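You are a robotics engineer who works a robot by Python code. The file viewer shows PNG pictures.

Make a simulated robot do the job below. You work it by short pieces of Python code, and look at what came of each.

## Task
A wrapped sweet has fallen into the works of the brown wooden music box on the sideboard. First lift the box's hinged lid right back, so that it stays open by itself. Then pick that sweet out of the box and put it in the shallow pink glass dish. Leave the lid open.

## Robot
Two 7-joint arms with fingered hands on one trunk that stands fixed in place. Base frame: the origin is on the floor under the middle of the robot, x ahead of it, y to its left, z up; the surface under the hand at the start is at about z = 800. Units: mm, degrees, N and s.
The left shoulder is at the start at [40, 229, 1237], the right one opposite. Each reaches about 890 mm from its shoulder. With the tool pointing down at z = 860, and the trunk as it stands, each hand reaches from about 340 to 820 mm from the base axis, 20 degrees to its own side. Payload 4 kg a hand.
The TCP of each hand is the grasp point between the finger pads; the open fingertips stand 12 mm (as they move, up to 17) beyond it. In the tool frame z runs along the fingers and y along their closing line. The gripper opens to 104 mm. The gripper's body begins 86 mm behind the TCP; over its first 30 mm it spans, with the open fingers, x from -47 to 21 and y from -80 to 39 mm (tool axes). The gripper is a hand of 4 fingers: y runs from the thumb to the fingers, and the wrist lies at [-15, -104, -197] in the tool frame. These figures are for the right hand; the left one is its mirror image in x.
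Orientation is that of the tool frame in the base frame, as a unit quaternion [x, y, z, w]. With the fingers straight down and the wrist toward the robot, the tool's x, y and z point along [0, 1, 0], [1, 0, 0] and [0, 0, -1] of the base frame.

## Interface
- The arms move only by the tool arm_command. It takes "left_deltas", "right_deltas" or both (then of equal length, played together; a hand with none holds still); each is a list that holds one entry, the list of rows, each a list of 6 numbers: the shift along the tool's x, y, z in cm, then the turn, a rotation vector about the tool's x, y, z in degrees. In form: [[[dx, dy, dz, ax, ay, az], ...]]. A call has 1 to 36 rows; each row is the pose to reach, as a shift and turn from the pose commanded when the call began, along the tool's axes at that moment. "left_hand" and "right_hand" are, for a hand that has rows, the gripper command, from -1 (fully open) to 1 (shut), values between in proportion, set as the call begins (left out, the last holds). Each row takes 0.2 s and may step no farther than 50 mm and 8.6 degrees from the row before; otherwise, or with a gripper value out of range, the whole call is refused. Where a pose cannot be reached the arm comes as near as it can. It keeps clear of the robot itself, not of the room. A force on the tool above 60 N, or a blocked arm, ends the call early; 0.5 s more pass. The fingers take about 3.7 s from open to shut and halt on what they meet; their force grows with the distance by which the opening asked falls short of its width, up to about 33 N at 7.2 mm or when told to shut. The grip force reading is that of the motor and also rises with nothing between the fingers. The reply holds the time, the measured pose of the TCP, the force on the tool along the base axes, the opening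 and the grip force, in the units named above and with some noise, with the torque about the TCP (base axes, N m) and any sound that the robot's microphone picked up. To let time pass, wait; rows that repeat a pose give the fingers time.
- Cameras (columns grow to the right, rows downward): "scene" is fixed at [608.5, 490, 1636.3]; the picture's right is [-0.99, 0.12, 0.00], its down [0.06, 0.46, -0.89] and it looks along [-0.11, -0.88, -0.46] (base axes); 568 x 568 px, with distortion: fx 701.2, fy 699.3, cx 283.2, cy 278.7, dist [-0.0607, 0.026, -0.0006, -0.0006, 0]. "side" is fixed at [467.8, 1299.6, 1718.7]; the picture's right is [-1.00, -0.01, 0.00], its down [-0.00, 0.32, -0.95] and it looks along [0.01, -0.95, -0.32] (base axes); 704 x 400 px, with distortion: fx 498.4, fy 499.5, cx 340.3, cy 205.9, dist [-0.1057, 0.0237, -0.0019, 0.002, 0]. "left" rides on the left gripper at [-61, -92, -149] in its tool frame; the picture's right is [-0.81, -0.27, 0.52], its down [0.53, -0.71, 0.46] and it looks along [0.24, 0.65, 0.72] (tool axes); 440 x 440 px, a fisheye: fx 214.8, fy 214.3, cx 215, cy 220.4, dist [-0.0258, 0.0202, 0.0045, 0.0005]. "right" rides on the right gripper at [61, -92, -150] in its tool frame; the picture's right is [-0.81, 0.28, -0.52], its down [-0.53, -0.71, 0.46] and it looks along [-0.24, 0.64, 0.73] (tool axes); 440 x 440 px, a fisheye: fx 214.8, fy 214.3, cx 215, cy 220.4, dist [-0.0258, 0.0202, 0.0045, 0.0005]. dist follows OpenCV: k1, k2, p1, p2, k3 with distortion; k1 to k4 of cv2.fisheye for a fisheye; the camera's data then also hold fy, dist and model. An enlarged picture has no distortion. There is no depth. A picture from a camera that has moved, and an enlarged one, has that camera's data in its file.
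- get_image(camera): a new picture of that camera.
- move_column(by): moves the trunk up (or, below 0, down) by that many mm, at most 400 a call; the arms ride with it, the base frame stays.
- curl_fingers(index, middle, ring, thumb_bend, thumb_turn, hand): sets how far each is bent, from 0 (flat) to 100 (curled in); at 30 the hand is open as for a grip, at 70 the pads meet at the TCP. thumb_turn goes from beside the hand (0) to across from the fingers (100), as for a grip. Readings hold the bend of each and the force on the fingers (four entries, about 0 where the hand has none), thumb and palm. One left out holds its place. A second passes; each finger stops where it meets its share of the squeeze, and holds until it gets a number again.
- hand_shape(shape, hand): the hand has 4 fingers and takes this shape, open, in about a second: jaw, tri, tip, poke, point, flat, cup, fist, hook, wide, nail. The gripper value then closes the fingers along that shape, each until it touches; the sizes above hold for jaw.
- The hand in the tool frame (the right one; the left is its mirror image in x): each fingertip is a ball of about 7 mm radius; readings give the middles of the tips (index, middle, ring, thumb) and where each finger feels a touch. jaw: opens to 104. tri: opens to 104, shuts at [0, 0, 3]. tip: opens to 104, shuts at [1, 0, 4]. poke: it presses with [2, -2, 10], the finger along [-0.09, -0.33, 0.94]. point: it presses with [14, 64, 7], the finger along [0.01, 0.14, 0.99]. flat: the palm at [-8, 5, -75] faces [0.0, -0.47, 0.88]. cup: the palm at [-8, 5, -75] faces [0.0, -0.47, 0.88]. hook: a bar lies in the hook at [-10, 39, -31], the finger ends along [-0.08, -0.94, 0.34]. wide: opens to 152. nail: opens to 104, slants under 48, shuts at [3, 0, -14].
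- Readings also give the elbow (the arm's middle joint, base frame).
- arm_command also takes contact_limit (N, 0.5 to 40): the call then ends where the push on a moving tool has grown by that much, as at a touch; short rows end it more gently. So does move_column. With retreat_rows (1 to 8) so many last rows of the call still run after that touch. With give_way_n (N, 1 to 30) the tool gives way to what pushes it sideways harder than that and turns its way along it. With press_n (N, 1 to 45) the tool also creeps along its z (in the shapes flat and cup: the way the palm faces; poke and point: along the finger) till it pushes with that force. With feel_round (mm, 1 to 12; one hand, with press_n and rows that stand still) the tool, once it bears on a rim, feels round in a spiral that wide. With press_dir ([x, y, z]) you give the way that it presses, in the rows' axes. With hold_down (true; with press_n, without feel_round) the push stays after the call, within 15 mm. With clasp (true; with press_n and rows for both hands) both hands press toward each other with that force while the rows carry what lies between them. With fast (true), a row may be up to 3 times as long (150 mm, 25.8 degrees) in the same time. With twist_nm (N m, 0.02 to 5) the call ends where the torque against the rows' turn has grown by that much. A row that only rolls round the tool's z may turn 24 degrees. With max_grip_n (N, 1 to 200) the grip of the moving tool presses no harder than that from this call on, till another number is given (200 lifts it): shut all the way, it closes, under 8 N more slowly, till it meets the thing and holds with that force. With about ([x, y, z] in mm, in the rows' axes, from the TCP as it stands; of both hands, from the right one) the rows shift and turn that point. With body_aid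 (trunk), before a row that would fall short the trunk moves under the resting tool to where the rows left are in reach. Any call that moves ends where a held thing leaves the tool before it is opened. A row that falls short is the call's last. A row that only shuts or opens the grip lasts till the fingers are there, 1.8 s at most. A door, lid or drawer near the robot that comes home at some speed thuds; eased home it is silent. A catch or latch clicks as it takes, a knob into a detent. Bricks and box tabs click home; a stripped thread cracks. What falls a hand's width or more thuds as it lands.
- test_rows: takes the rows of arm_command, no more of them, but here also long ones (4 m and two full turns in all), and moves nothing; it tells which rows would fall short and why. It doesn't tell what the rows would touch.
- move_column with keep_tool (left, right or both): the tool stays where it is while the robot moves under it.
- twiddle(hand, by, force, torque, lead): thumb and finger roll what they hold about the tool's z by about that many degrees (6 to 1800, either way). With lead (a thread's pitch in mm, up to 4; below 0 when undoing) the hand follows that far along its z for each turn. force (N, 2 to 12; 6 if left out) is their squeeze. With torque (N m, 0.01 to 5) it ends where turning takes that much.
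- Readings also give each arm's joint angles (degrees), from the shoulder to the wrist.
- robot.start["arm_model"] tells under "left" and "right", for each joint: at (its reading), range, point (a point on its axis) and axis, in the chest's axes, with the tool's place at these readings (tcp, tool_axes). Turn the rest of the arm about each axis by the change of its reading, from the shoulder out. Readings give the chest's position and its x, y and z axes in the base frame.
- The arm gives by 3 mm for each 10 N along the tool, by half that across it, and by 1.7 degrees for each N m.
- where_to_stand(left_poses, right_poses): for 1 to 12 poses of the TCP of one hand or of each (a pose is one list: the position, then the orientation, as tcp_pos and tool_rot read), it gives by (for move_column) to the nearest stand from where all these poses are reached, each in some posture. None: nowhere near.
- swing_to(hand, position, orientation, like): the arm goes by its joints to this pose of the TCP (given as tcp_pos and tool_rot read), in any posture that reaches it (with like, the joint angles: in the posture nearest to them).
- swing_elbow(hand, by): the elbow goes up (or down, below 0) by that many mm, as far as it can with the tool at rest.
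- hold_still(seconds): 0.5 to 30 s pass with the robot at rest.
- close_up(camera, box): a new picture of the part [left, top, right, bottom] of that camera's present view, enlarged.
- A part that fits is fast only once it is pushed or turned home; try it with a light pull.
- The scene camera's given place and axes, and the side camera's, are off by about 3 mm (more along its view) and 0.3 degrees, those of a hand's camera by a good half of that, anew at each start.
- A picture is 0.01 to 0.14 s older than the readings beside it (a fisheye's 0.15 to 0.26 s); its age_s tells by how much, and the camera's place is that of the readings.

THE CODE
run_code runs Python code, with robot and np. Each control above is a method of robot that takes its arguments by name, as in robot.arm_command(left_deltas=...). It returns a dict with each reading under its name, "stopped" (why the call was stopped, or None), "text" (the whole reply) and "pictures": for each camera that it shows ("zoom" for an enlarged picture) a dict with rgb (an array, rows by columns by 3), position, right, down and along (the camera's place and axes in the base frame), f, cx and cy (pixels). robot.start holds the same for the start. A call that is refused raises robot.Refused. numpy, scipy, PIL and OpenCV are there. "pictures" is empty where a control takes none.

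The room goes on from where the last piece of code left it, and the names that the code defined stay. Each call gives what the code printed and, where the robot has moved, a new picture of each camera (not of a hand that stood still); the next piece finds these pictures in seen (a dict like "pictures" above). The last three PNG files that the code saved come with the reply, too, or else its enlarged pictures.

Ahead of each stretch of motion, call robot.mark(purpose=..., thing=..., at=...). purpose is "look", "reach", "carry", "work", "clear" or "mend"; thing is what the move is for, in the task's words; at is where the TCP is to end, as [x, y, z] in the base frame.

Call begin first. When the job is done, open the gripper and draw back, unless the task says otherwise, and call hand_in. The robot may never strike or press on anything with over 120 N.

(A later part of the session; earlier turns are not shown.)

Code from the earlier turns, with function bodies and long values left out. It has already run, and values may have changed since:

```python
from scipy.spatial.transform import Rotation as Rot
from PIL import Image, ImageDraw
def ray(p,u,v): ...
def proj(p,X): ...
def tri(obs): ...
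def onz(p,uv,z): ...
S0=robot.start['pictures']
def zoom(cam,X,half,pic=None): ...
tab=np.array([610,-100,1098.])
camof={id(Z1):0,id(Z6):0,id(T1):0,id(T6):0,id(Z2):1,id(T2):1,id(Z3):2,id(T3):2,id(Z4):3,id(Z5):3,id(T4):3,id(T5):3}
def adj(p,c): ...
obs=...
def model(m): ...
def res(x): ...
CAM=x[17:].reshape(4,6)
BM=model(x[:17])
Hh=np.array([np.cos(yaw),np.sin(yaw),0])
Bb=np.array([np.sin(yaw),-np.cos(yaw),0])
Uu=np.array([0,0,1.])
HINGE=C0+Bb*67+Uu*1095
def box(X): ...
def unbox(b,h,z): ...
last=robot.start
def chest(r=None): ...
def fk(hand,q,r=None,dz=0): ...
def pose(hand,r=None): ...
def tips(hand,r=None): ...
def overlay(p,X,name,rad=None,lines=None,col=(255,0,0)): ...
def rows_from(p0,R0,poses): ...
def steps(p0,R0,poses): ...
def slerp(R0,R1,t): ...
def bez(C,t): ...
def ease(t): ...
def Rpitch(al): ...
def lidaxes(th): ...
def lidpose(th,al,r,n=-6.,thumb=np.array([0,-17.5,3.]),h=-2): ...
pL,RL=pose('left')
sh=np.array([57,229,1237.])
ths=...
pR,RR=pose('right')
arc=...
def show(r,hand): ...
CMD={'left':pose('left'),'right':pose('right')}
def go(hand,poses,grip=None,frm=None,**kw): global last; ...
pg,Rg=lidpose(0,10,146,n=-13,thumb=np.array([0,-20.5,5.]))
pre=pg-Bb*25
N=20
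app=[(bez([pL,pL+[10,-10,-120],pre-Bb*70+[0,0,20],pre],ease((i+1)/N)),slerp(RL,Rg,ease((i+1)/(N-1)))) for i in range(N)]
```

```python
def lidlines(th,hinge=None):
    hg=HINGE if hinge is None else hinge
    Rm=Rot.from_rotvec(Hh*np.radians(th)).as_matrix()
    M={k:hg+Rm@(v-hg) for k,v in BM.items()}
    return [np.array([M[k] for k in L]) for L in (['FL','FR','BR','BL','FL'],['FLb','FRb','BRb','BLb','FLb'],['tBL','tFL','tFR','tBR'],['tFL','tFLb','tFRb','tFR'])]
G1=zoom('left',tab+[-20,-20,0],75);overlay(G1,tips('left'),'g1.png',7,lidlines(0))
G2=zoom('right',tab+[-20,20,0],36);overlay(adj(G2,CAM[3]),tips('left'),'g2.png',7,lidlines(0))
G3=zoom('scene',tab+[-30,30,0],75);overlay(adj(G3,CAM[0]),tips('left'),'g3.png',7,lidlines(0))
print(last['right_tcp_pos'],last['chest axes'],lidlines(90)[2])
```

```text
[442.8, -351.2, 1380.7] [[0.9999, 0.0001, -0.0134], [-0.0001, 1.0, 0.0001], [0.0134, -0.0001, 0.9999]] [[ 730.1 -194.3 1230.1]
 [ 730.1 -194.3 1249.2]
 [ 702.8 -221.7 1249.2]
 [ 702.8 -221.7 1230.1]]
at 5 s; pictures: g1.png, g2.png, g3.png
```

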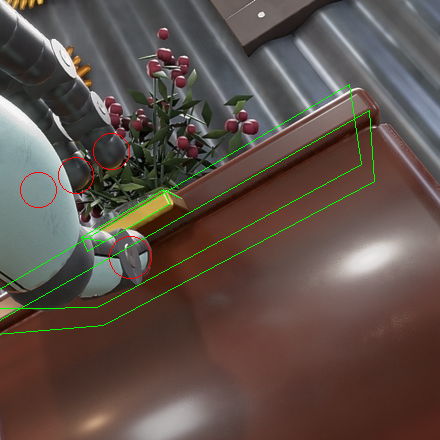

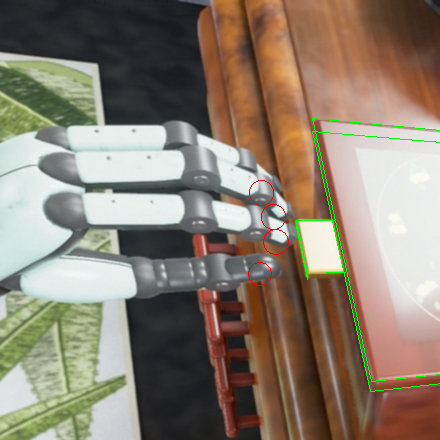

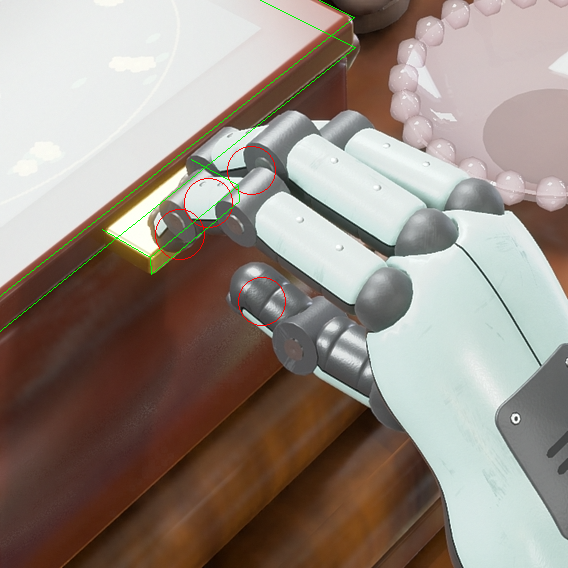

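```python
def settled(hand):
    ps=[]
    for i in range(3):
        r=robot.get_image(camera=hand);p=r['pictures'][hand]
        p0=S0[hand];R0=pose(hand,robot.start)[1];t0=pose(hand,robot.start)[0]
        A0=np.stack([p0['right'],p0['down'],p0['along']],1);A=np.stack([p['right'],p['down'],p['along']],1)
        R=Rot.from_matrix(A@A0.T@R0).as_matrix()
        ps.append(p['position']+R@R0.T@(t0-p0['position']))
    return np.mean(ps,0),R
print(robot.get_image(camera='left')['text'])
print(settled('left')[0],CMD['left'][0])
for k,uv in (('tFR',(171,189)),('tFRb',(176,204)),('FR',(361,86))):
    o=[(adj(p,CAM[camof[id(p)]]),q) for p,q in obs[k] if camof[id(p)]!=1]
    print(k,tri(o+[(G1,uv)]*3),BM[k])
```

```text
taken
[ 583.7  -82.5 1102.4] [ 587.9  -82.7 1103.1]
tFR (array([ 588.2, -109.4, 1101.5]), array([0.5, 1.5, 1.9, 1.1, 1.1, 1.1])) [ 588.5 -107.8 1102.2]
tFRb (array([ 588. , -109.3, 1094.9]), array([0.8, 0.3, 0.3, 0.3])) [ 588.5 -107.8 1096. ]
FR (array([ 546.6, -179.2, 1105.6]), array([1.1, 2. , 2.8, 1.6, 1.6, 1.6])) [ 546.5 -176.9 1107.2]
at 5 s; pictures: none, as the robot has not moved
```

```python
tt=tips('left')[3]*.7+.3*tab
G1=zoom('side',tt,24);overlay(adj(G1,CAM[1]),tips('left'),'g1.png',7,lidlines(0))
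G2=zoom('right',tt,22);overlay(adj(G2,CAM[3]),tips('left'),'g2.png',7,lidlines(0))
G3=zoom('scene',tt,42);overlay(adj(G3,CAM[0]),tips('left'),'g3.png',7,lidlines(0))
print(box(tips('left')))
```

```text
[[-100.4  -10.8 1121. ]
 [ -99.5    6.8 1120.7]
 [-103.    22.5 1122.2]
 [-108.7   -4.1 1080.3]]
at 5 s; pictures: g1.png, g2.png, g3.png
```

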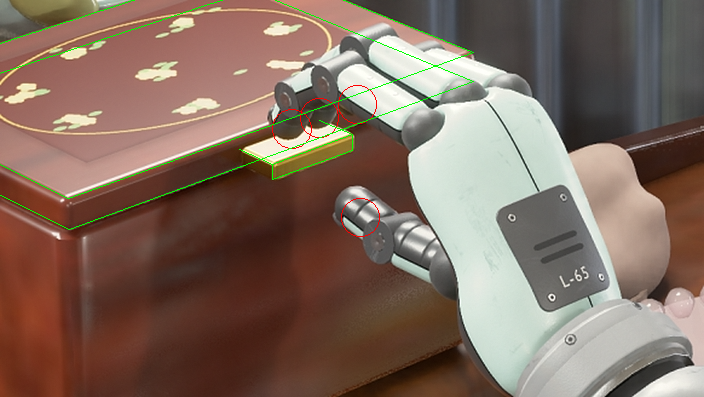

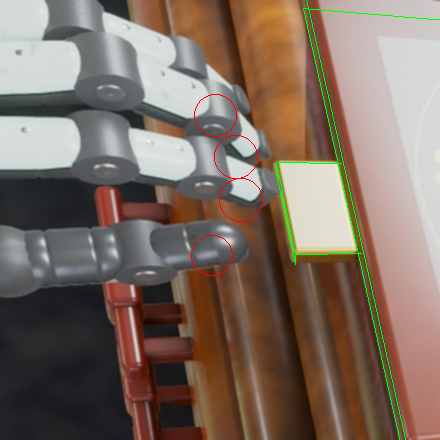

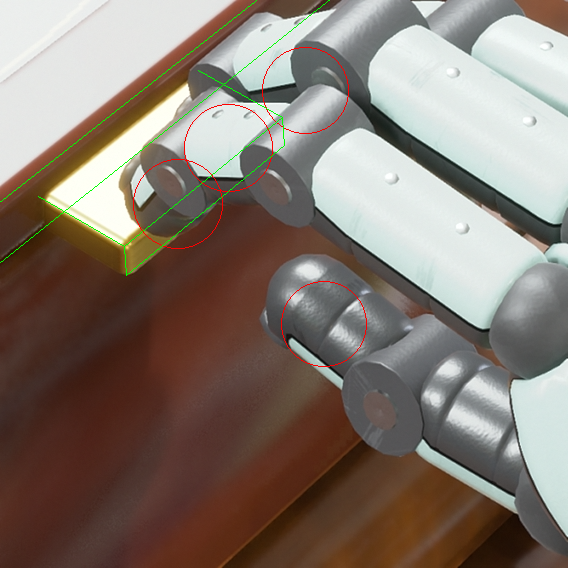

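```python
Xt,r=tri([(adj(G1,CAM[1]),(354,206)),(adj(G2,CAM[3]),(226,242)),(adj(G3,CAM[0]),(310,298))])
print(Xt,r,box(Xt),box(tips('left')[3]),Xt-tips('left')[3])
```

```text
[ 587.   -83.2 1085. ] [0.8 1.5 0.8] [-105.6   -3.  1085. ] [-108.7   -4.1 1080.3] [ 3.  -1.4  4.7]
at 5 s; pictures: none, as the robot has not moved
```

```python
HINGE0=HINGE.copy()
HINGE=HINGE0-2.5*Bb-3*Uu-1*Hh
TH=np.array([0,-21.2,3.])
def sched(th):
    al=10+45*min(1,th/90)
    r=np.interp(th,[0,35,80,105,115],[146,145,127,118,114])
    return lidpose(th,al,r,thumb=TH)
p0,R0=pose('left')
pg,Rg=lidpose(0,10,146,n=-12,thumb=TH)
path=[(p0+(pg-p0)*t,Rg) for t in (.35,.7,1)]+[sched(t) for t in (0,2,4,6,8,10,12)]
print(box([p for p,_ in path]))
robot.mark(purpose='work',thing="the music box's lid",at=sched(104)[0].tolist())
go('left',path,frm=(p0,R0),contact_limit=7);
```

```text
[[ -98.3   -4.  1101.7]
 [ -88.9   -3.4 1101.5]
 [ -80.8   -3.  1101.4]
 [ -80.8   -3.  1107.4]
 [ -80.5   -3.  1112.5]
 [ -80.    -3.  1117.6]
 [ -79.3   -3.  1122.6]
 [ -78.5   -3.  1127.6]
 [ -77.5   -3.  1132.6]
 [ -76.3   -3.  1137.6]]
t 8.5 stopped None
  tcp_pos [609.1, -103.3, 1138.6]
  tool_rot [0.737, 0.306, 0.23, 0.557]
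  ft_force [0.1, 0.1, -0.5]
  moment [0.02, -0.02, 0.04]
  width 25.6
  grip_force 0.1
  bend [60.0, 60.0, 60.0, 60.0, 100.0]
  finger forces [0.0, 0.0, 0.0, 0.0, 1.1, 0.1]
  fingertips [[-6.3, 20.1, 3.9], [11.3, 19.9, 4.9], [27.0, 20.8, 1.2], [0.3, -21.4, 2.9]]
  joint angles [57.5, 25.2, -73.3, 101.2, -62.9, -28.3, 117.8]
  elbow [320.1, 347.5, 1067.5]
["left joints allow a turn about the tool's z of: [160.0, -180.0]", 'trunk travel left (down, up): [-442.0, 65.0]', 'chest position: [16.9, -0.2, 1242.1]', 'left_touch: [-, -, -, [0.2, -13.5, 3.1]]']
  aim [ 607.8 -103.9 1137.6] rot err [-0.2 -0.  -0.1]
at 9 s; pictures: scene, left, side
```

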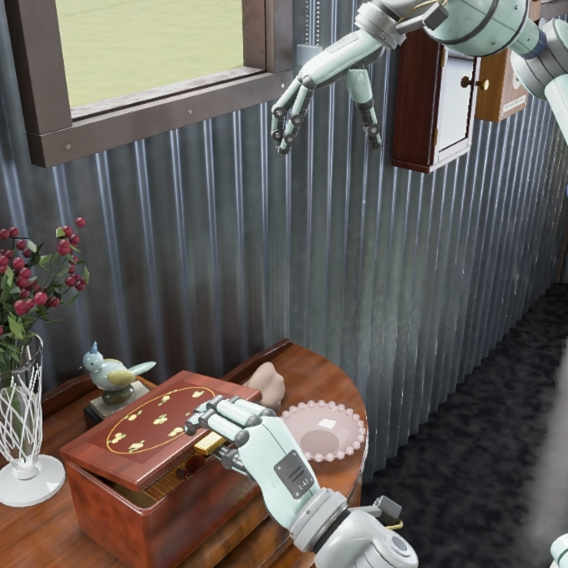

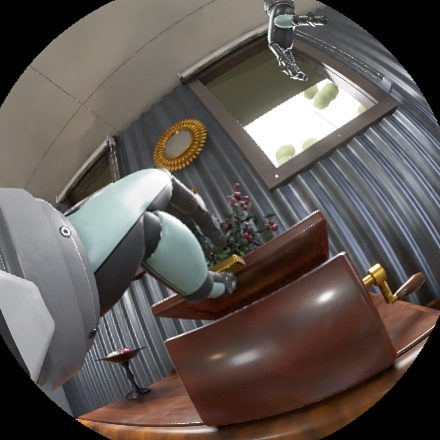

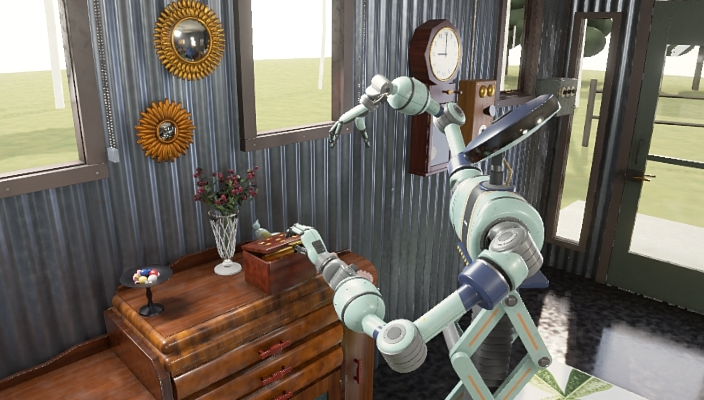

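```python
G1=zoom('left',tips('left')[3],50);overlay(G1,tips('left'),'g1.png',7,[L+HINGE-HINGE0 for L in lidlines(12.5,HINGE0)])
G2=zoom('right',[640,-180,1110],45);overlay(adj(G2,CAM[3]),None,'g2.png',7,lidlines(12.5,HINGE0))
G3=zoom('side',[650,-110,1100],36);overlay(adj(G3,CAM[1]),None,'g3.png',7,lidlines(12.5,HINGE0))
```

```text
at 9 s; pictures: g1.png, g2.png, g3.png
```

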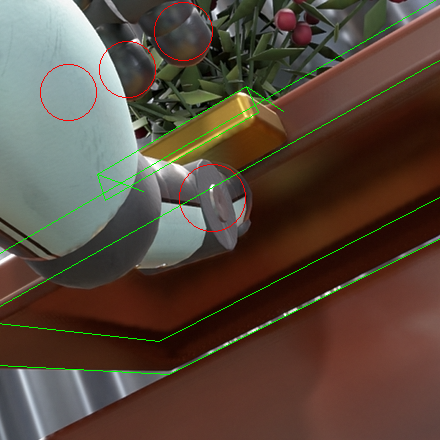

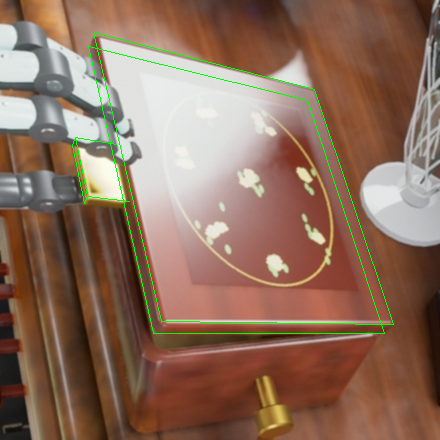

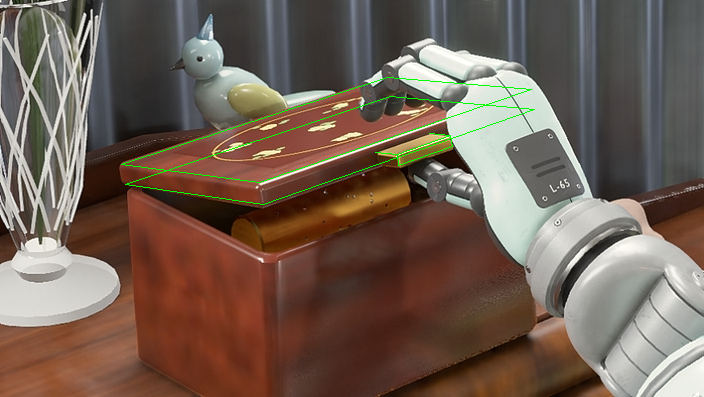

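```python
ths=[15,20,26,32,38,44,50,56,62,68,73,78,82,85,88]
path=[sched(t) for t in ths]
print(steps(*CMD['left'],path).max(0))
go('left',path);
```

```text
[15.5  3. ]
t 12.7 stopped None
  tcp_pos [712.5, -203.6, 1229.6]
  tool_rot [0.879, 0.366, 0.117, 0.284]
  ft_force [-0.6, 0.5, -0.3]
  moment [-0.01, 0.01, -0.01]
  width 27.2
  grip_force 0.2
  bend [60.0, 60.0, 60.0, 59.0, 100.0]
  finger forces [0.1, 0.0, 0.0, 0.0, 0.1, 0.0]
  fingertips [[-6.3, 20.1, 3.9], [11.3, 19.9, 4.9], [27.0, 20.8, 1.2], [0.3, -21.4, 2.9]]
  joint angles [122.2, -8.1, -133.6, 60.1, 44.1, -1.6, 100.0]
  elbow [335.6, 159.1, 1400.8]
["left joints allow a turn about the tool's z of: [30.0, -70.0]", 'trunk travel left (down, up): [-442.0, 65.0]', 'chest position: [17.1, 0.1, 1242.5]']
  aim [ 711.  -206.9 1230.7] rot err [0.1 0.3 0.1]
at 13 s; pictures: scene, left, side
```

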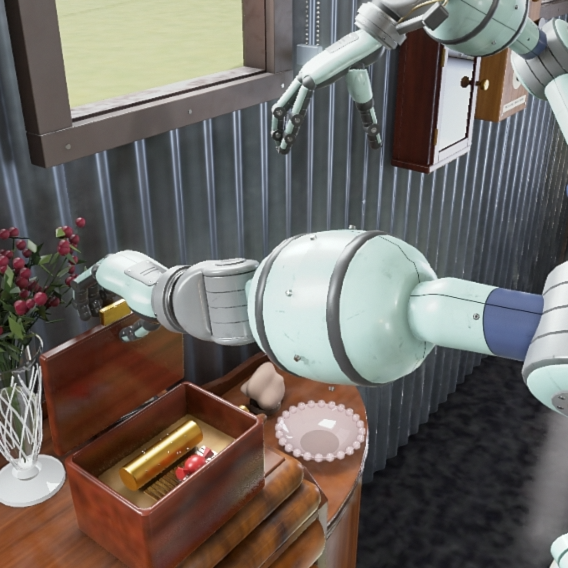

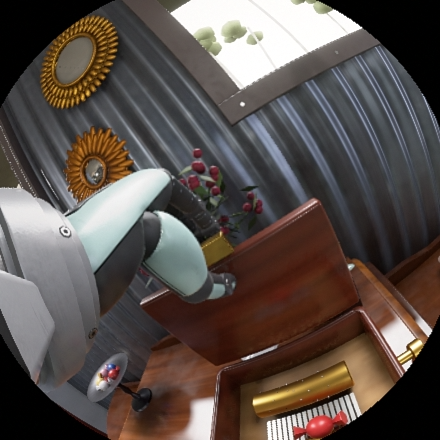

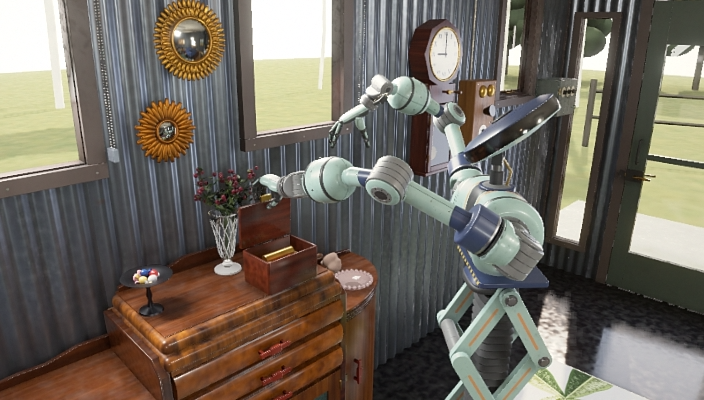

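```python
L88=seen['left']
A1=robot.close_up(camera='left',box=[240,310,370,440])['pictures']['zoom']
G1=zoom('scene',[720,-200,1200],85);overlay(adj(G1,CAM[0]),tips('left'),'g1.png',7,lidlines(88,HINGE0))
G2=zoom('right',[715,-205,1200],50);overlay(adj(G2,CAM[3]),tips('left'),'g2.png',7,lidlines(88,HINGE0))
G3=zoom('side',[720,-200,1190],50);overlay(adj(G3,CAM[1]),tips('left'),'g3.png',7,lidlines(88,HINGE0))
```

```text
at 13 s; pictures: g1.png, g2.png, g3.png
```

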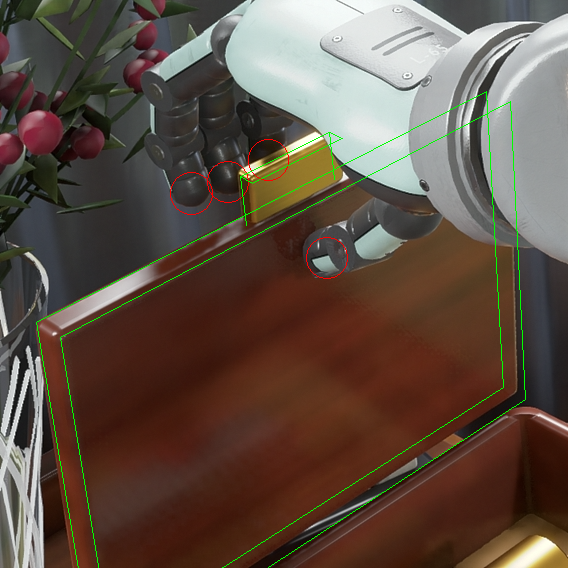

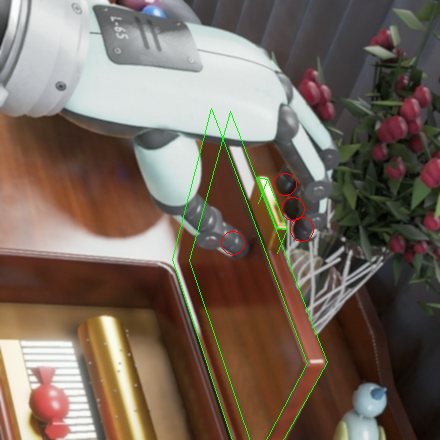

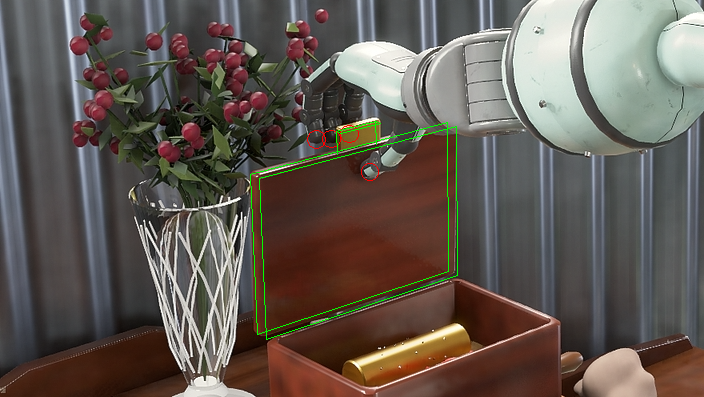

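```python
path=[sched(t) for t in (89.5,91,92.5,94,95.5,97,98)]
go('left',path,contact_limit=3);
G1=zoom('scene',[730,-210,1200],85);overlay(adj(G1,CAM[0]),tips('left'),'g1.png',7,lidlines(98,HINGE0))
G2=zoom('right',[725,-215,1200],50);overlay(adj(G2,CAM[3]),tips('left'),'g2.png',7,lidlines(98,HINGE0))
G3=zoom('side',[730,-210,1190],50);overlay(adj(G3,CAM[1]),tips('left'),'g3.png',7,lidlines(98,HINGE0))
```

```text
t 15.1 stopped None
  tcp_pos [728.8, -218.3, 1227.1]
  tool_rot [0.881, 0.368, 0.114, 0.275]
  ft_force [0.0, 0.0, 0.0]
  moment [0.01, 0.01, -0.01]
  width 27.2
  grip_force 0.1
  bend [60.0, 60.0, 60.0, 59.0, 100.0]
  finger forces [0.1, 0.0, 0.1, 0.0, 0.1, 0.1]
  fingertips [[-6.3, 20.1, 3.9], [11.3, 19.9, 4.9], [27.0, 20.8, 1.2], [0.2, -21.6, 2.5]]
  joint angles [121.5, -15.5, -143.3, 49.6, 35.5, 5.9, 118.3]
  elbow [329.5, 118.2, 1389.1]
["left joints allow a turn about the tool's z of: [20.0, 0.0]", 'trunk travel left (down, up): [-442.0, 65.0]', 'chest position: [17.0, -0.1, 1242.3]']
  aim [ 726.2 -222.  1226.8] rot err [0.2 0.3 0.2]
at 15 s; pictures: scene, left, side, g1.png, g2.png, g3.png
```

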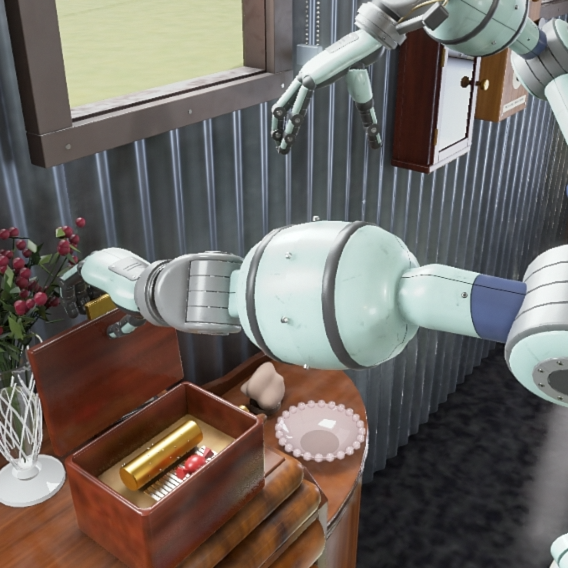

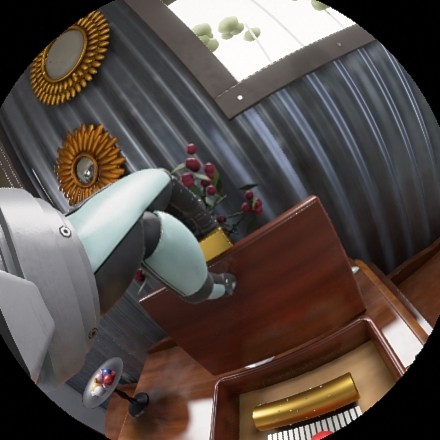

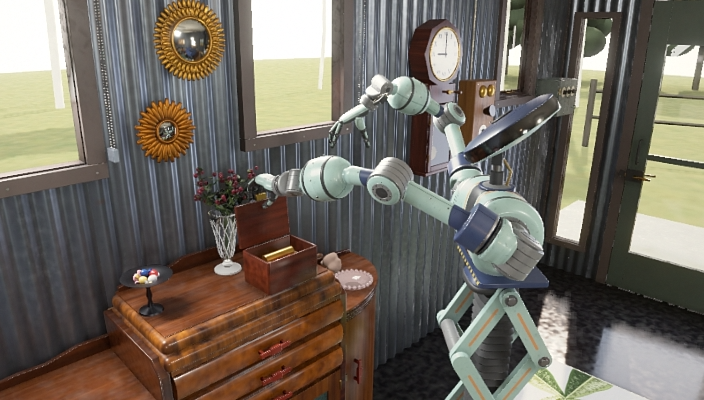

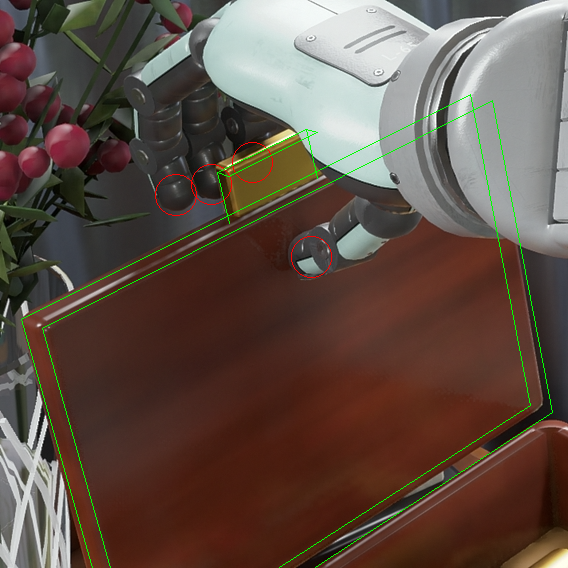

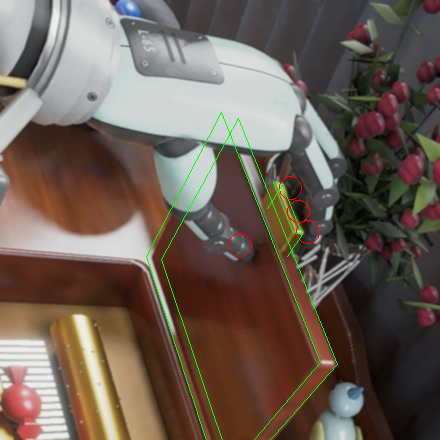

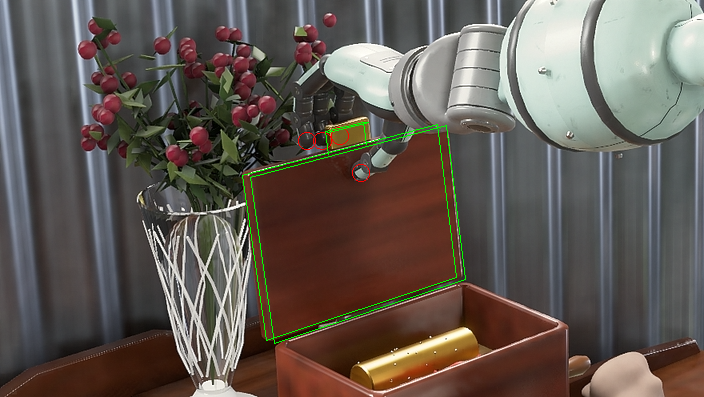

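```python
def sched2(th):
    al=np.interp(th,[98,112],[55,53]);yw=np.interp(th,[98,112],[0,9])
    r=np.interp(th,[0,35,80,105,115],[146,145,127,118,116])
    e,nn=lidaxes(th);R=Rot.from_euler('z',yw,degrees=True).as_matrix()@Rpitch(al)
    return HINGE+e*r-6*nn-2*Hh-R@TH,R
ths=np.arange(99,117)
path=[sched2(t) for t in ths]
print(robot.test_rows(left_deltas=[rows_from(*CMD['left'],path)])['text'])
ft=np.array(last['left_fingertips'])
for th in (98,104,108,112,116):
    p,R=sched2(th);e,nn=lidaxes(th);X=p+ft@R.T-HINGE
    print(th,box(p),np.stack([X@e,X@nn,X@Hh],1).round(1).tolist(),box(p+R@[10,45,-28]))
```

```text
left hand would fall short: row 15, 16, 17, 18 (row 15: joint 2, 3, 7 at its end (1 is at the shoulder); short by 4.0 mm and 2.0 degrees; another posture of the arm reaches the last pose; with body_aid the robot looks for a place from which the rows are in reach)
left fingertips at the last pose, as now bent (base frame): [[765.0, -257.0, 1223.0], [775.0, -243.0, 1223.0], [783.0, -229.0, 1227.0], [741.0, -232.0, 1199.0]]
98 [  91.    -3.  1226.8] [[148.0, 24.8, -8.3], [147.2, 25.4, 9.3], [150.5, 23.5, 25.0], [120.6, -6.6, -1.8]] [ 111.8    7.  1275.5]
104 [ 102.7   -2.  1223.1] [[149.4, 21.7, -6.0], [148.4, 21.1, 11.6], [151.2, 17.9, 27.2], [118.4, -6.7, -1.8]] [ 122.1    9.4 1272.2]
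108 [ 110.3   -1.3 1220.5] [[150.6, 19.2, -4.5], [149.3, 18.0, 13.1], [151.6, 13.9, 28.5], [117.4, -6.7, -1.9]] [ 128.6   10.8 1269.8]
112 [ 117.6   -0.6 1217.5] [[151.8, 16.6, -3.0], [150.0, 14.8, 14.5], [151.8, 9.8, 29.7], [116.5, -6.7, -1.9]] [ 134.8   12.2 1267. ]
116 [ 124.9   -0.6 1214. ] [[152.6, 14.1, -3.0], [150.8, 12.4, 14.5], [152.2, 7.3, 29.7], [115.9, -6.6, -1.9]] [ 142.2   12.2 1263.5]
at 15 s; pictures: scene, side
```

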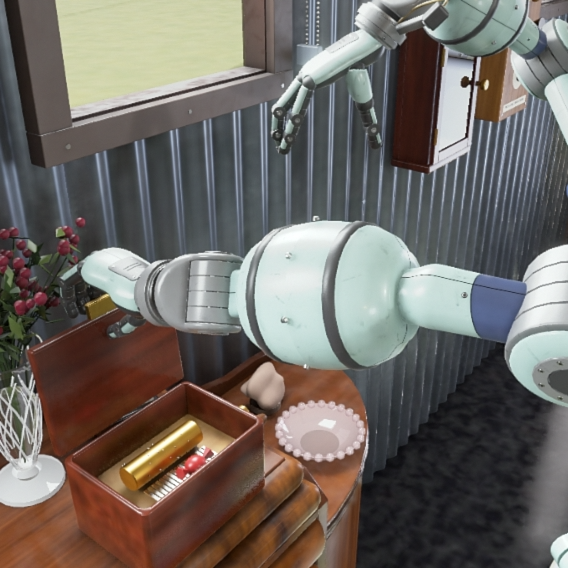

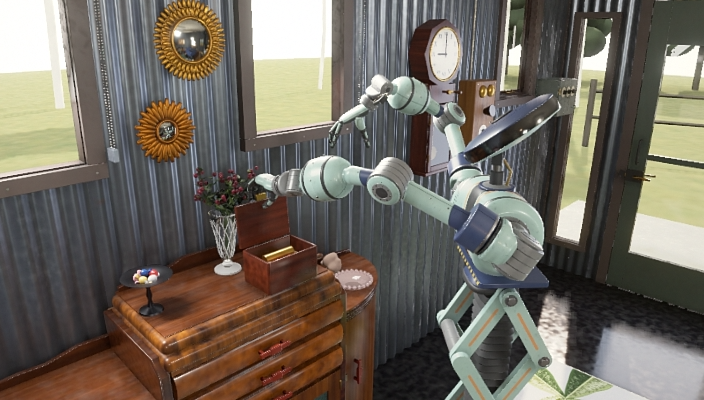

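```python
path=[sched2(t) for t in np.arange(99,110)]
robot.mark(purpose='work',thing="the music box's lid",at=path[-1][0].tolist())
go('left',path,contact_limit=2);
def lidlook(th):
    G1=zoom('scene',[740,-220,1200],85);overlay(adj(G1,CAM[0]),tips('left'),'g1.png',7,lidlines(th,HINGE0+3*Bb))
    G2=zoom('right',[735,-225,1200],45);overlay(adj(G2,CAM[3]),tips('left'),'g2.png',7,lidlines(th,HINGE0+3*Bb))
    G3=zoom('side',[740,-220,1190],50);overlay(adj(G3,CAM[1]),tips('left'),'g3.png',7,lidlines(th,HINGE0+3*Bb))
    return G1,G2,G3
G1,G2,G3=lidlook(105)
```

```text
t 18.0 stopped stopped in row 11 (left hand): the force on the tool changed by as much as was asked; the commanded pose now lies on the row's line, as far along as the tool got
  tcp_pos [742.0, -232.3, 1221.4]
  tool_rot [0.856, 0.414, 0.134, 0.28]
  ft_force [-1.5, 0.6, 0.4]
  moment [0.01, 0.01, 0.01]
  width 26.8
  grip_force 0.1
  bend [60.0, 60.0, 60.0, 60.0, 100.0]
  finger forces [0.3, 0.0, 0.0, 0.0, 1.4, 0.0]
  fingertips [[-6.3, 20.1, 3.9], [11.3, 19.9, 4.9], [27.0, 20.8, 1.2], [0.2, -21.6, 2.5]]
  joint angles [120.3, -21.1, -148.9, 44.9, -6.3, 1.4, 168.4]
  elbow [326.3, 89.8, 1371.4]
["left joints allow a turn about the tool's z of: [20.0, 0.0]", 'trunk travel left (down, up): [-442.0, 65.0]', 'chest position: [16.8, -0.1, 1242.3]', "stopped in row 11 (left hand): the force on the tool changed by as much as was asked; the commanded pose now lies on the row's line, as far along as the tool got", 'left_touch: [-, -, -, [-0.8, -18.1, 8.0]]']
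  aim [ 742.5 -235.6 1219.8] rot err [ 0.1  0.4 -0.6]
at 18 s; pictures: scene, left, side, g1.png, g2.png, g3.png
```

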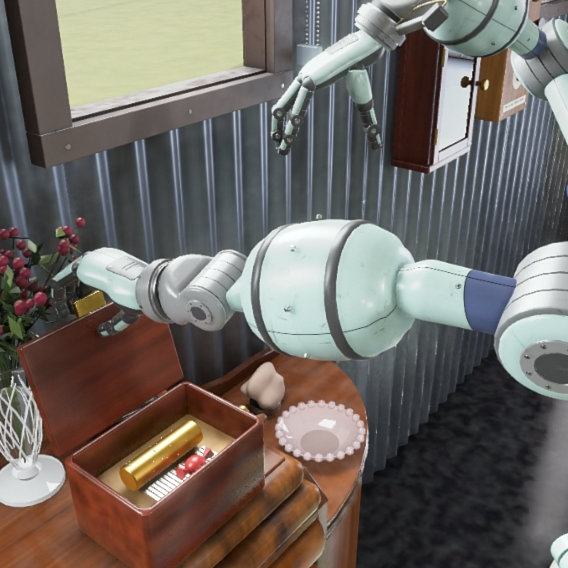

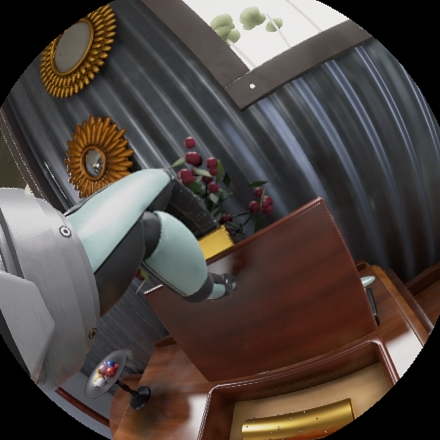

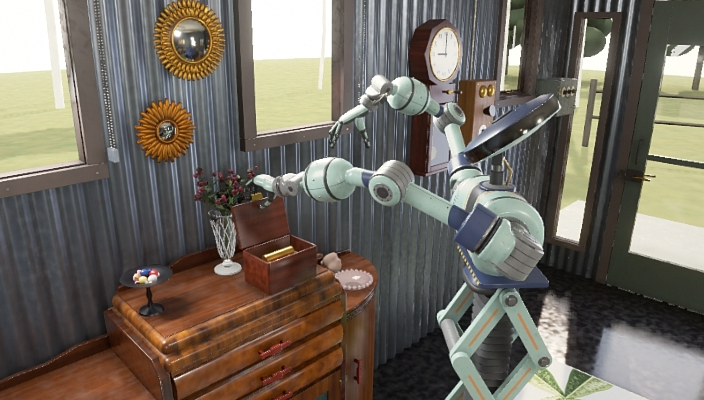

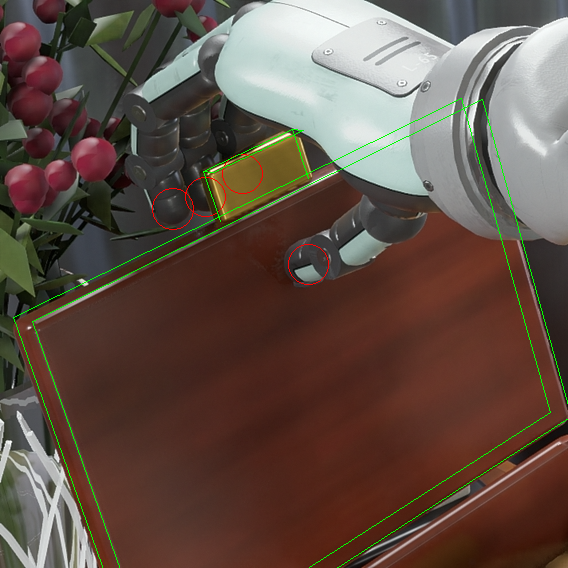

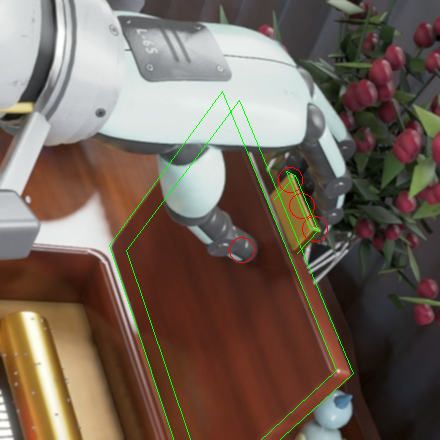

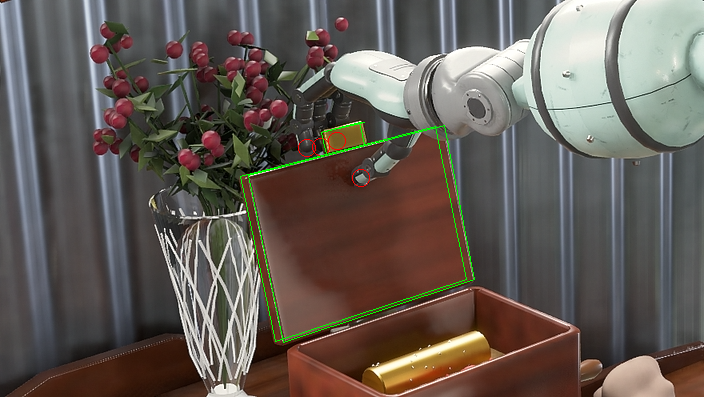

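```python
sw=np.array([640,-145,1050.])
B1=zoom('scene',sw+[10,-10,10],70);B2=zoom('right',sw+[10,-10,10],34)
Image.fromarray(A1['rgb']).resize((880,880),Image.LANCZOS).save('a1.png');Image.fromarray(B1['rgb']).resize((1136,1136),Image.LANCZOS).save('b1.png');Image.fromarray(B2['rgb']).resize((880,880),Image.LANCZOS).save('b2.png')
```

```text
at 18 s; pictures: a1.png, b1.png, b2.png
```

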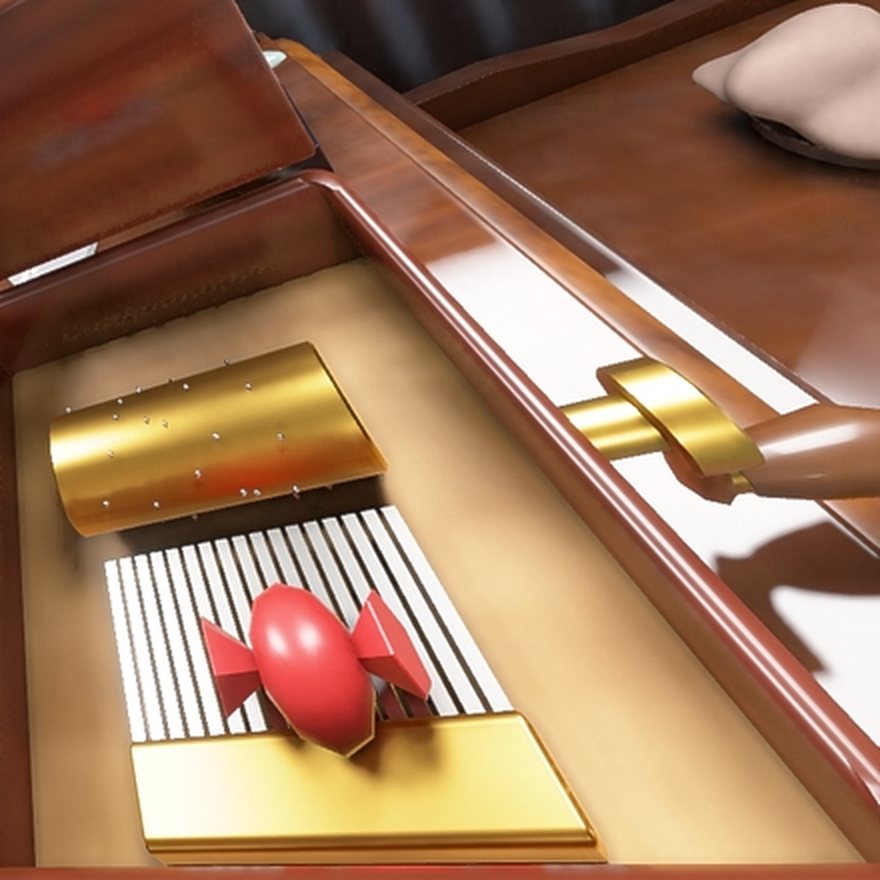

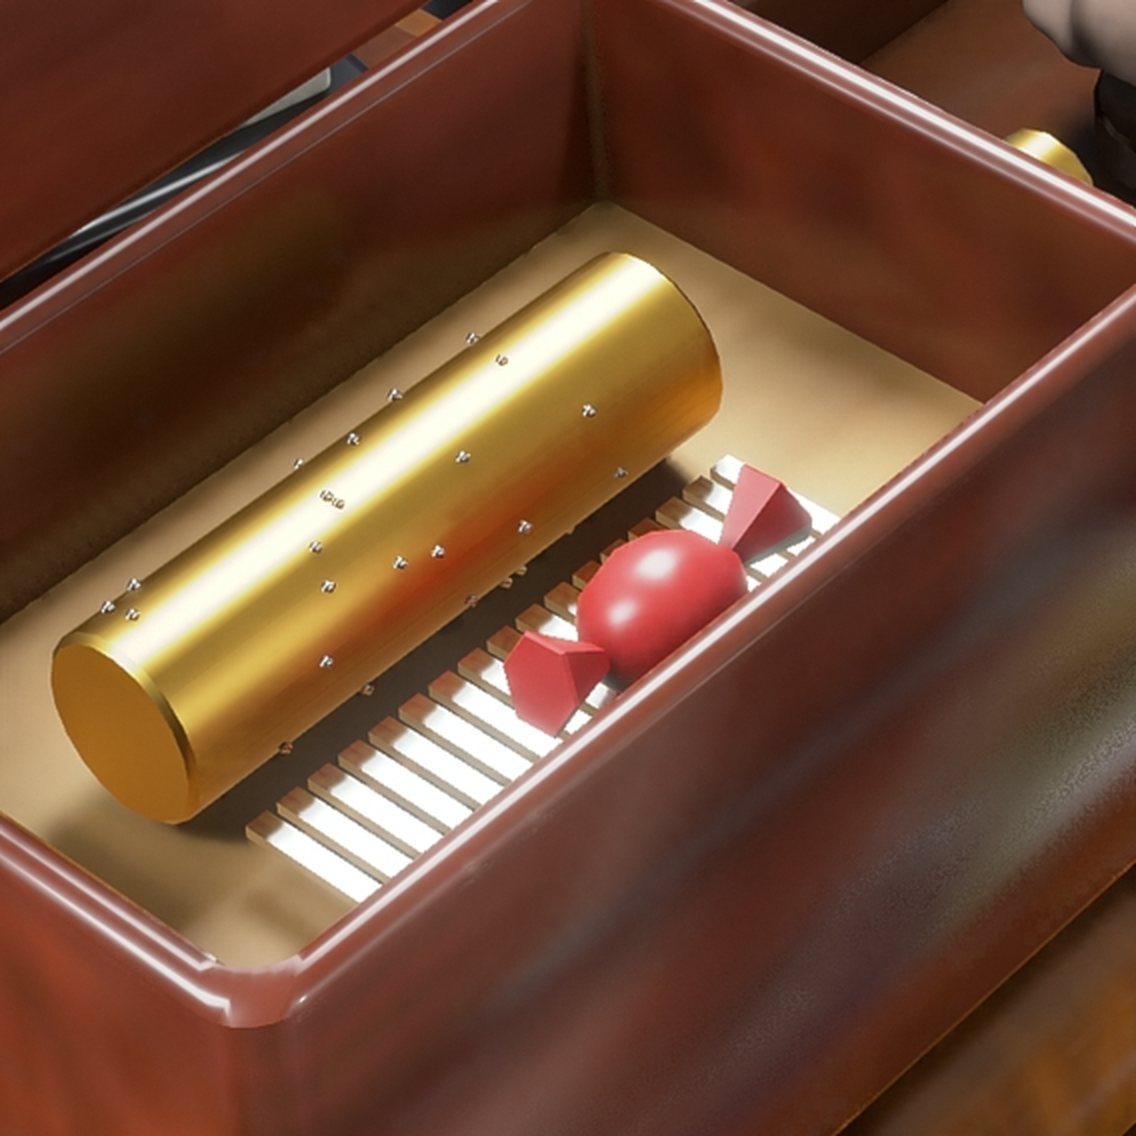

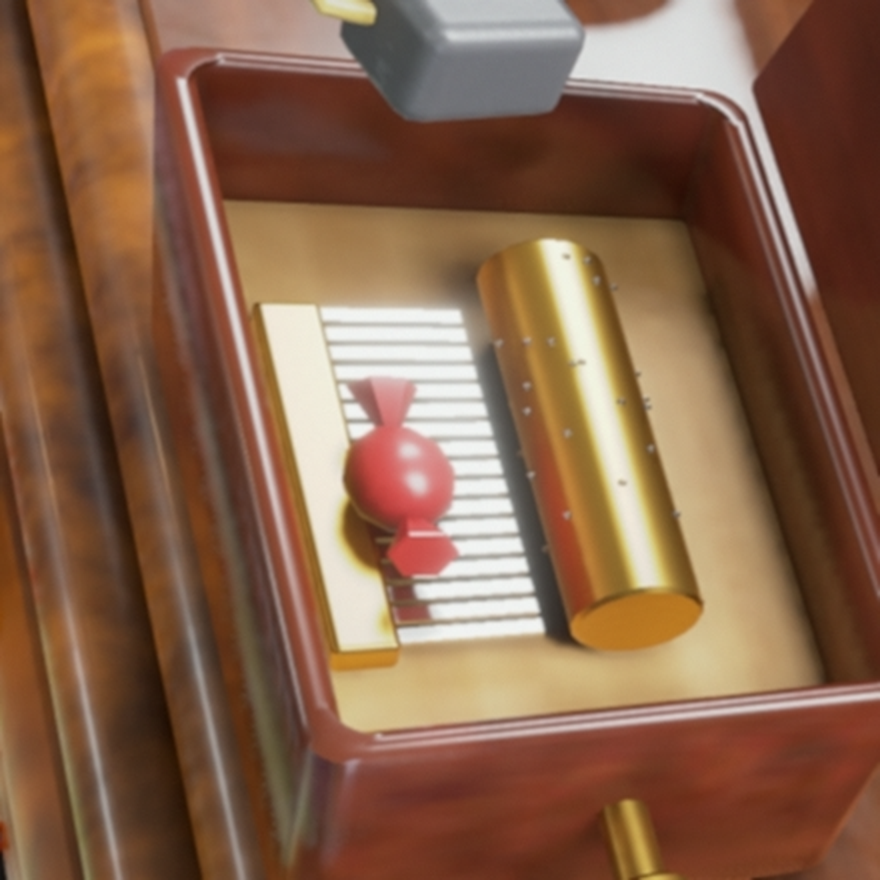

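```python
aB1,aB2=adj(B1,CAM[0]),adj(B2,CAM[3])
hf=lambda u,v:((u+.5)/2-.5,(v+.5)/2-.5)
Q={}
for n,o in {
 'body':[(A1,(311,664)),(aB1,(662,608)),(aB2,(399,479))],
 'body2':[(aB1,(662,608)),(aB2,(399,479))],
 'endL':[(A1,(220,665)),(aB1,(540,683)),(aB2,(381,396))],
 'endR':[(A1,(396,645)),(aB1,(775,512)),(aB2,(423,555))],
 'combBL':[(A1,(105,561)),(aB1,(247,826)),(aB2,(461,310))],
 'combBR':[(A1,(393,506)),(aB1,(730,456)),(aB2,(545,632))],
 'barBL':[(A1,(132,744)),(aB2,(319,305))],
 'barBR':[(A1,(521,712)),(aB2,(397,648))],
 'barFL':[(A1,(144,845)),(aB2,(256,304))],
 'barFR':[(A1,(597,840)),(aB2,(332,652))],
 'floorBR':[(A1,(366,257)),(aB1,(603,200))],
 'floorBL':[(A1,(14,374)),(aB2,(686,220))],
 'pin1':[(A1,(216,436)),(aB1,(462,457)),(aB2,(568,433))],
 'pin2':[(A1,(248,386)),(aB1,(501,360)),(aB2,(622,482))],
 'pin3':[(A1,(281,436)),(aB1,(588,410)),(aB2,(567,515))],
 'pin4':[(A1,(227,362)),(aB1,(472,337)),(aB2,(677,515))],
 }.items():
    X,r=tri([(p,hf(*uv)) for p,uv in o]);Q[n]=X;print(n,X,box(X),r)
zc=Q['body'][2]
for uv in [(344,475),(454,482),(392,425),(408,532),(388,556),(459,552)]:print(box(onz(aB2,hf(*uv),zc)))
print('rim');
for uv in [(265,400),(237,400),(330,690),(600,705),(600,735)]:print(box(onz(aB2,hf(*uv),1093)))
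for uv in [(478,275),(570,625),(703,605),(636,620)]:print('cyl',box(onz(aB2,hf(*uv),1063)))
```

```text
body [ 633.4 -138.3 1065.8] [ -33.9   -9.3 1065.8] [0.8 0.7 0.3]
body2 [ 633.7 -138.7 1065.8] [ -33.4   -9.3 1065.8] [0.3 0.3]
endL [ 650.5 -122.2 1067.9] [ -33.1   14.2 1067.9] [0.6 1.1 0.7]
endR [ 617.2 -154.8 1068. ] [ -33.7  -32.4 1068. ] [0.8 0.4 0.7]
combBL [ 694.  -114.7 1054. ] [  -7.6   50.3 1054. ] [0.3 0.2 0.5]
combBR [ 623.9 -184.1 1054.2] [  -8.2  -48.4 1054.2] [0.9 0.4 0.7]
barBL [ 671.   -91.6 1055.3] [ -40.2   50.4 1055.3] [0.5 0.5]
barBR [ 600.6 -162.  1052.6] [ -40.4  -49.2 1052.6] [0. 0.]
barFL [ 663.7  -80.8 1052.3] [ -53.    52.8 1052.3] [0.1 0.1]
barFR [ 590.9 -152.4 1053.5] [ -54.   -49.3 1053.5] [0. 0.]
floorBR [ 642.8 -261.7 1044.9] [  59.9  -89.9 1044.9] [0.8 0.8]
floorBL [ 770.8 -134.7 1045.3] [  60.9   90.3 1045.3] [1. 1.]
pin1 [ 662.1 -163.6 1077.2] [   4.3   -6.9 1077.2] [2.3 0.9 1.7]
pin2 [ 656.  -181.8 1080. ] [  12.9  -24.  1080. ] [2.6 1.2 1.9]
pin3 [ 644.4 -175.8 1074.1] [   0.4  -28.  1074.1] [2.  0.9 1.3]
pin4 [ 662.9 -191.4 1074.5] [  24.5  -26.  1074.5] [3.7 1.6 2.7]
[ -45.1   -7.9 1065.8]
[ -21.9  -11.  1065.8]
[ -32.3    6.3 1065.8]
[ -34.6  -24.8 1065.8]
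[ -40.   -31.3 1065.8]
[ -24.8  -31.2 1065.8]
rim
[ -61.8   -5.  1093. ]
[ -67.1   -5.  1093. ]
[ -62.1  -80.4 1093. ]
[ -10.1  -90.7 1093. ]
[ -11.8  -98.4 1093. ]
cyl [  -3.1   55.2 1063. ]
cyl [  -3.9  -52.4 1063. ]
cyl [  28.7  -49.5 1063. ]
cyl [  11.6  -52.4 1063. ]
at 18 s; pictures: none, as the robot has not moved
```

```python
p0,R0=pose('left')
pe=np.array([555,25,1345.]);Re=Rot.from_euler('z',10,degrees=True).as_matrix()@Rpitch(70)
p1=p0+16*Uu
N=13
path=[(p0+5*Uu-0.5*Bb,R0),(p0+10*Uu,R0),(p1,R0)]+[(bez([p1,p1+35*Uu-10*Bb,p1+70*Uu-100*Bb,pe],t),slerp(R0,Re,ease((t-.2)/.8))) for t in [.08,.17,.27,.37,.47,.56,.65,.73,.81,.88,.94,.98,1]]
print(steps(p0,R0,path).T)
e,nn=lidaxes(105)
for p,R in [(p0,R0)]+path[:7]:
    X=p+ft@R.T-(HINGE+4*Bb)
    print(np.stack([X@e,X@nn],1).round(1).tolist(),box(p+R@[10,45,-28]))
print(robot.test_rows(left_deltas=[rows_from(p0,R0,path)])['text'])
```

```text
[[ 5.   5.   6.   9.3 12.6 17.7 22.4 27.8 29.9 34.9 35.5 39.9 38.6 36.  25.5 13.2]
 [ 0.   0.   0.   0.   0.   0.4  1.6  2.5  2.7  2.8  2.3  2.   1.3  0.7  0.2  0. ]]
[[149.0, 22.3], [147.6, 21.0], [150.1, 17.0], [117.2, -5.5]] [ 128.    13.2 1270.5]
[[153.7, 20.5], [152.3, 19.2], [154.8, 15.2], [121.9, -7.3]] [ 127.5   13.2 1275.5]
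[[158.6, 19.7], [157.3, 18.4], [159.8, 14.4], [126.9, -8.1]] [ 128.    13.2 1280.5]
[[164.4, 18.1], [163.1, 16.8], [165.6, 12.8], [132.7, -9.6]] [ 128.    13.2 1286.5]
[[171.5, 12.1], [170.2, 10.8], [172.7, 6.8], [139.8, -15.6]] [ 124.    13.2 1294.9]
[[178.5, 1.7], [177.2, 0.4], [179.7, -3.6], [146.8, -26.1]] [ 115.7   13.4 1304.4]
[[184.9, -14.7], [183.6, -16.0], [186.1, -20.0], [153.3, -42.6]] [ 101.8   14.2 1314.8]
[[189.6, -36.1], [188.2, -37.6], [190.8, -41.6], [158.8, -64.9]] [  83.3   16.1 1324.8]
left hand would fall short: row 14, 15, 16 (row 14: joint 3, 7 at its end (1 is at the shoulder); short by 13.0 mm and 2.0 degrees; another posture of the arm reaches the last pose; with body_aid the robot looks for a place from which the rows are in reach)
left fingertips at the last pose, as now bent (base frame): [[568.0, 10.0, 1346.0], [578.0, 24.0, 1346.0], [587.0, 37.0, 1350.0], [539.0, 37.0, 1332.0]]
at 18 s; pictures: scene, side
```

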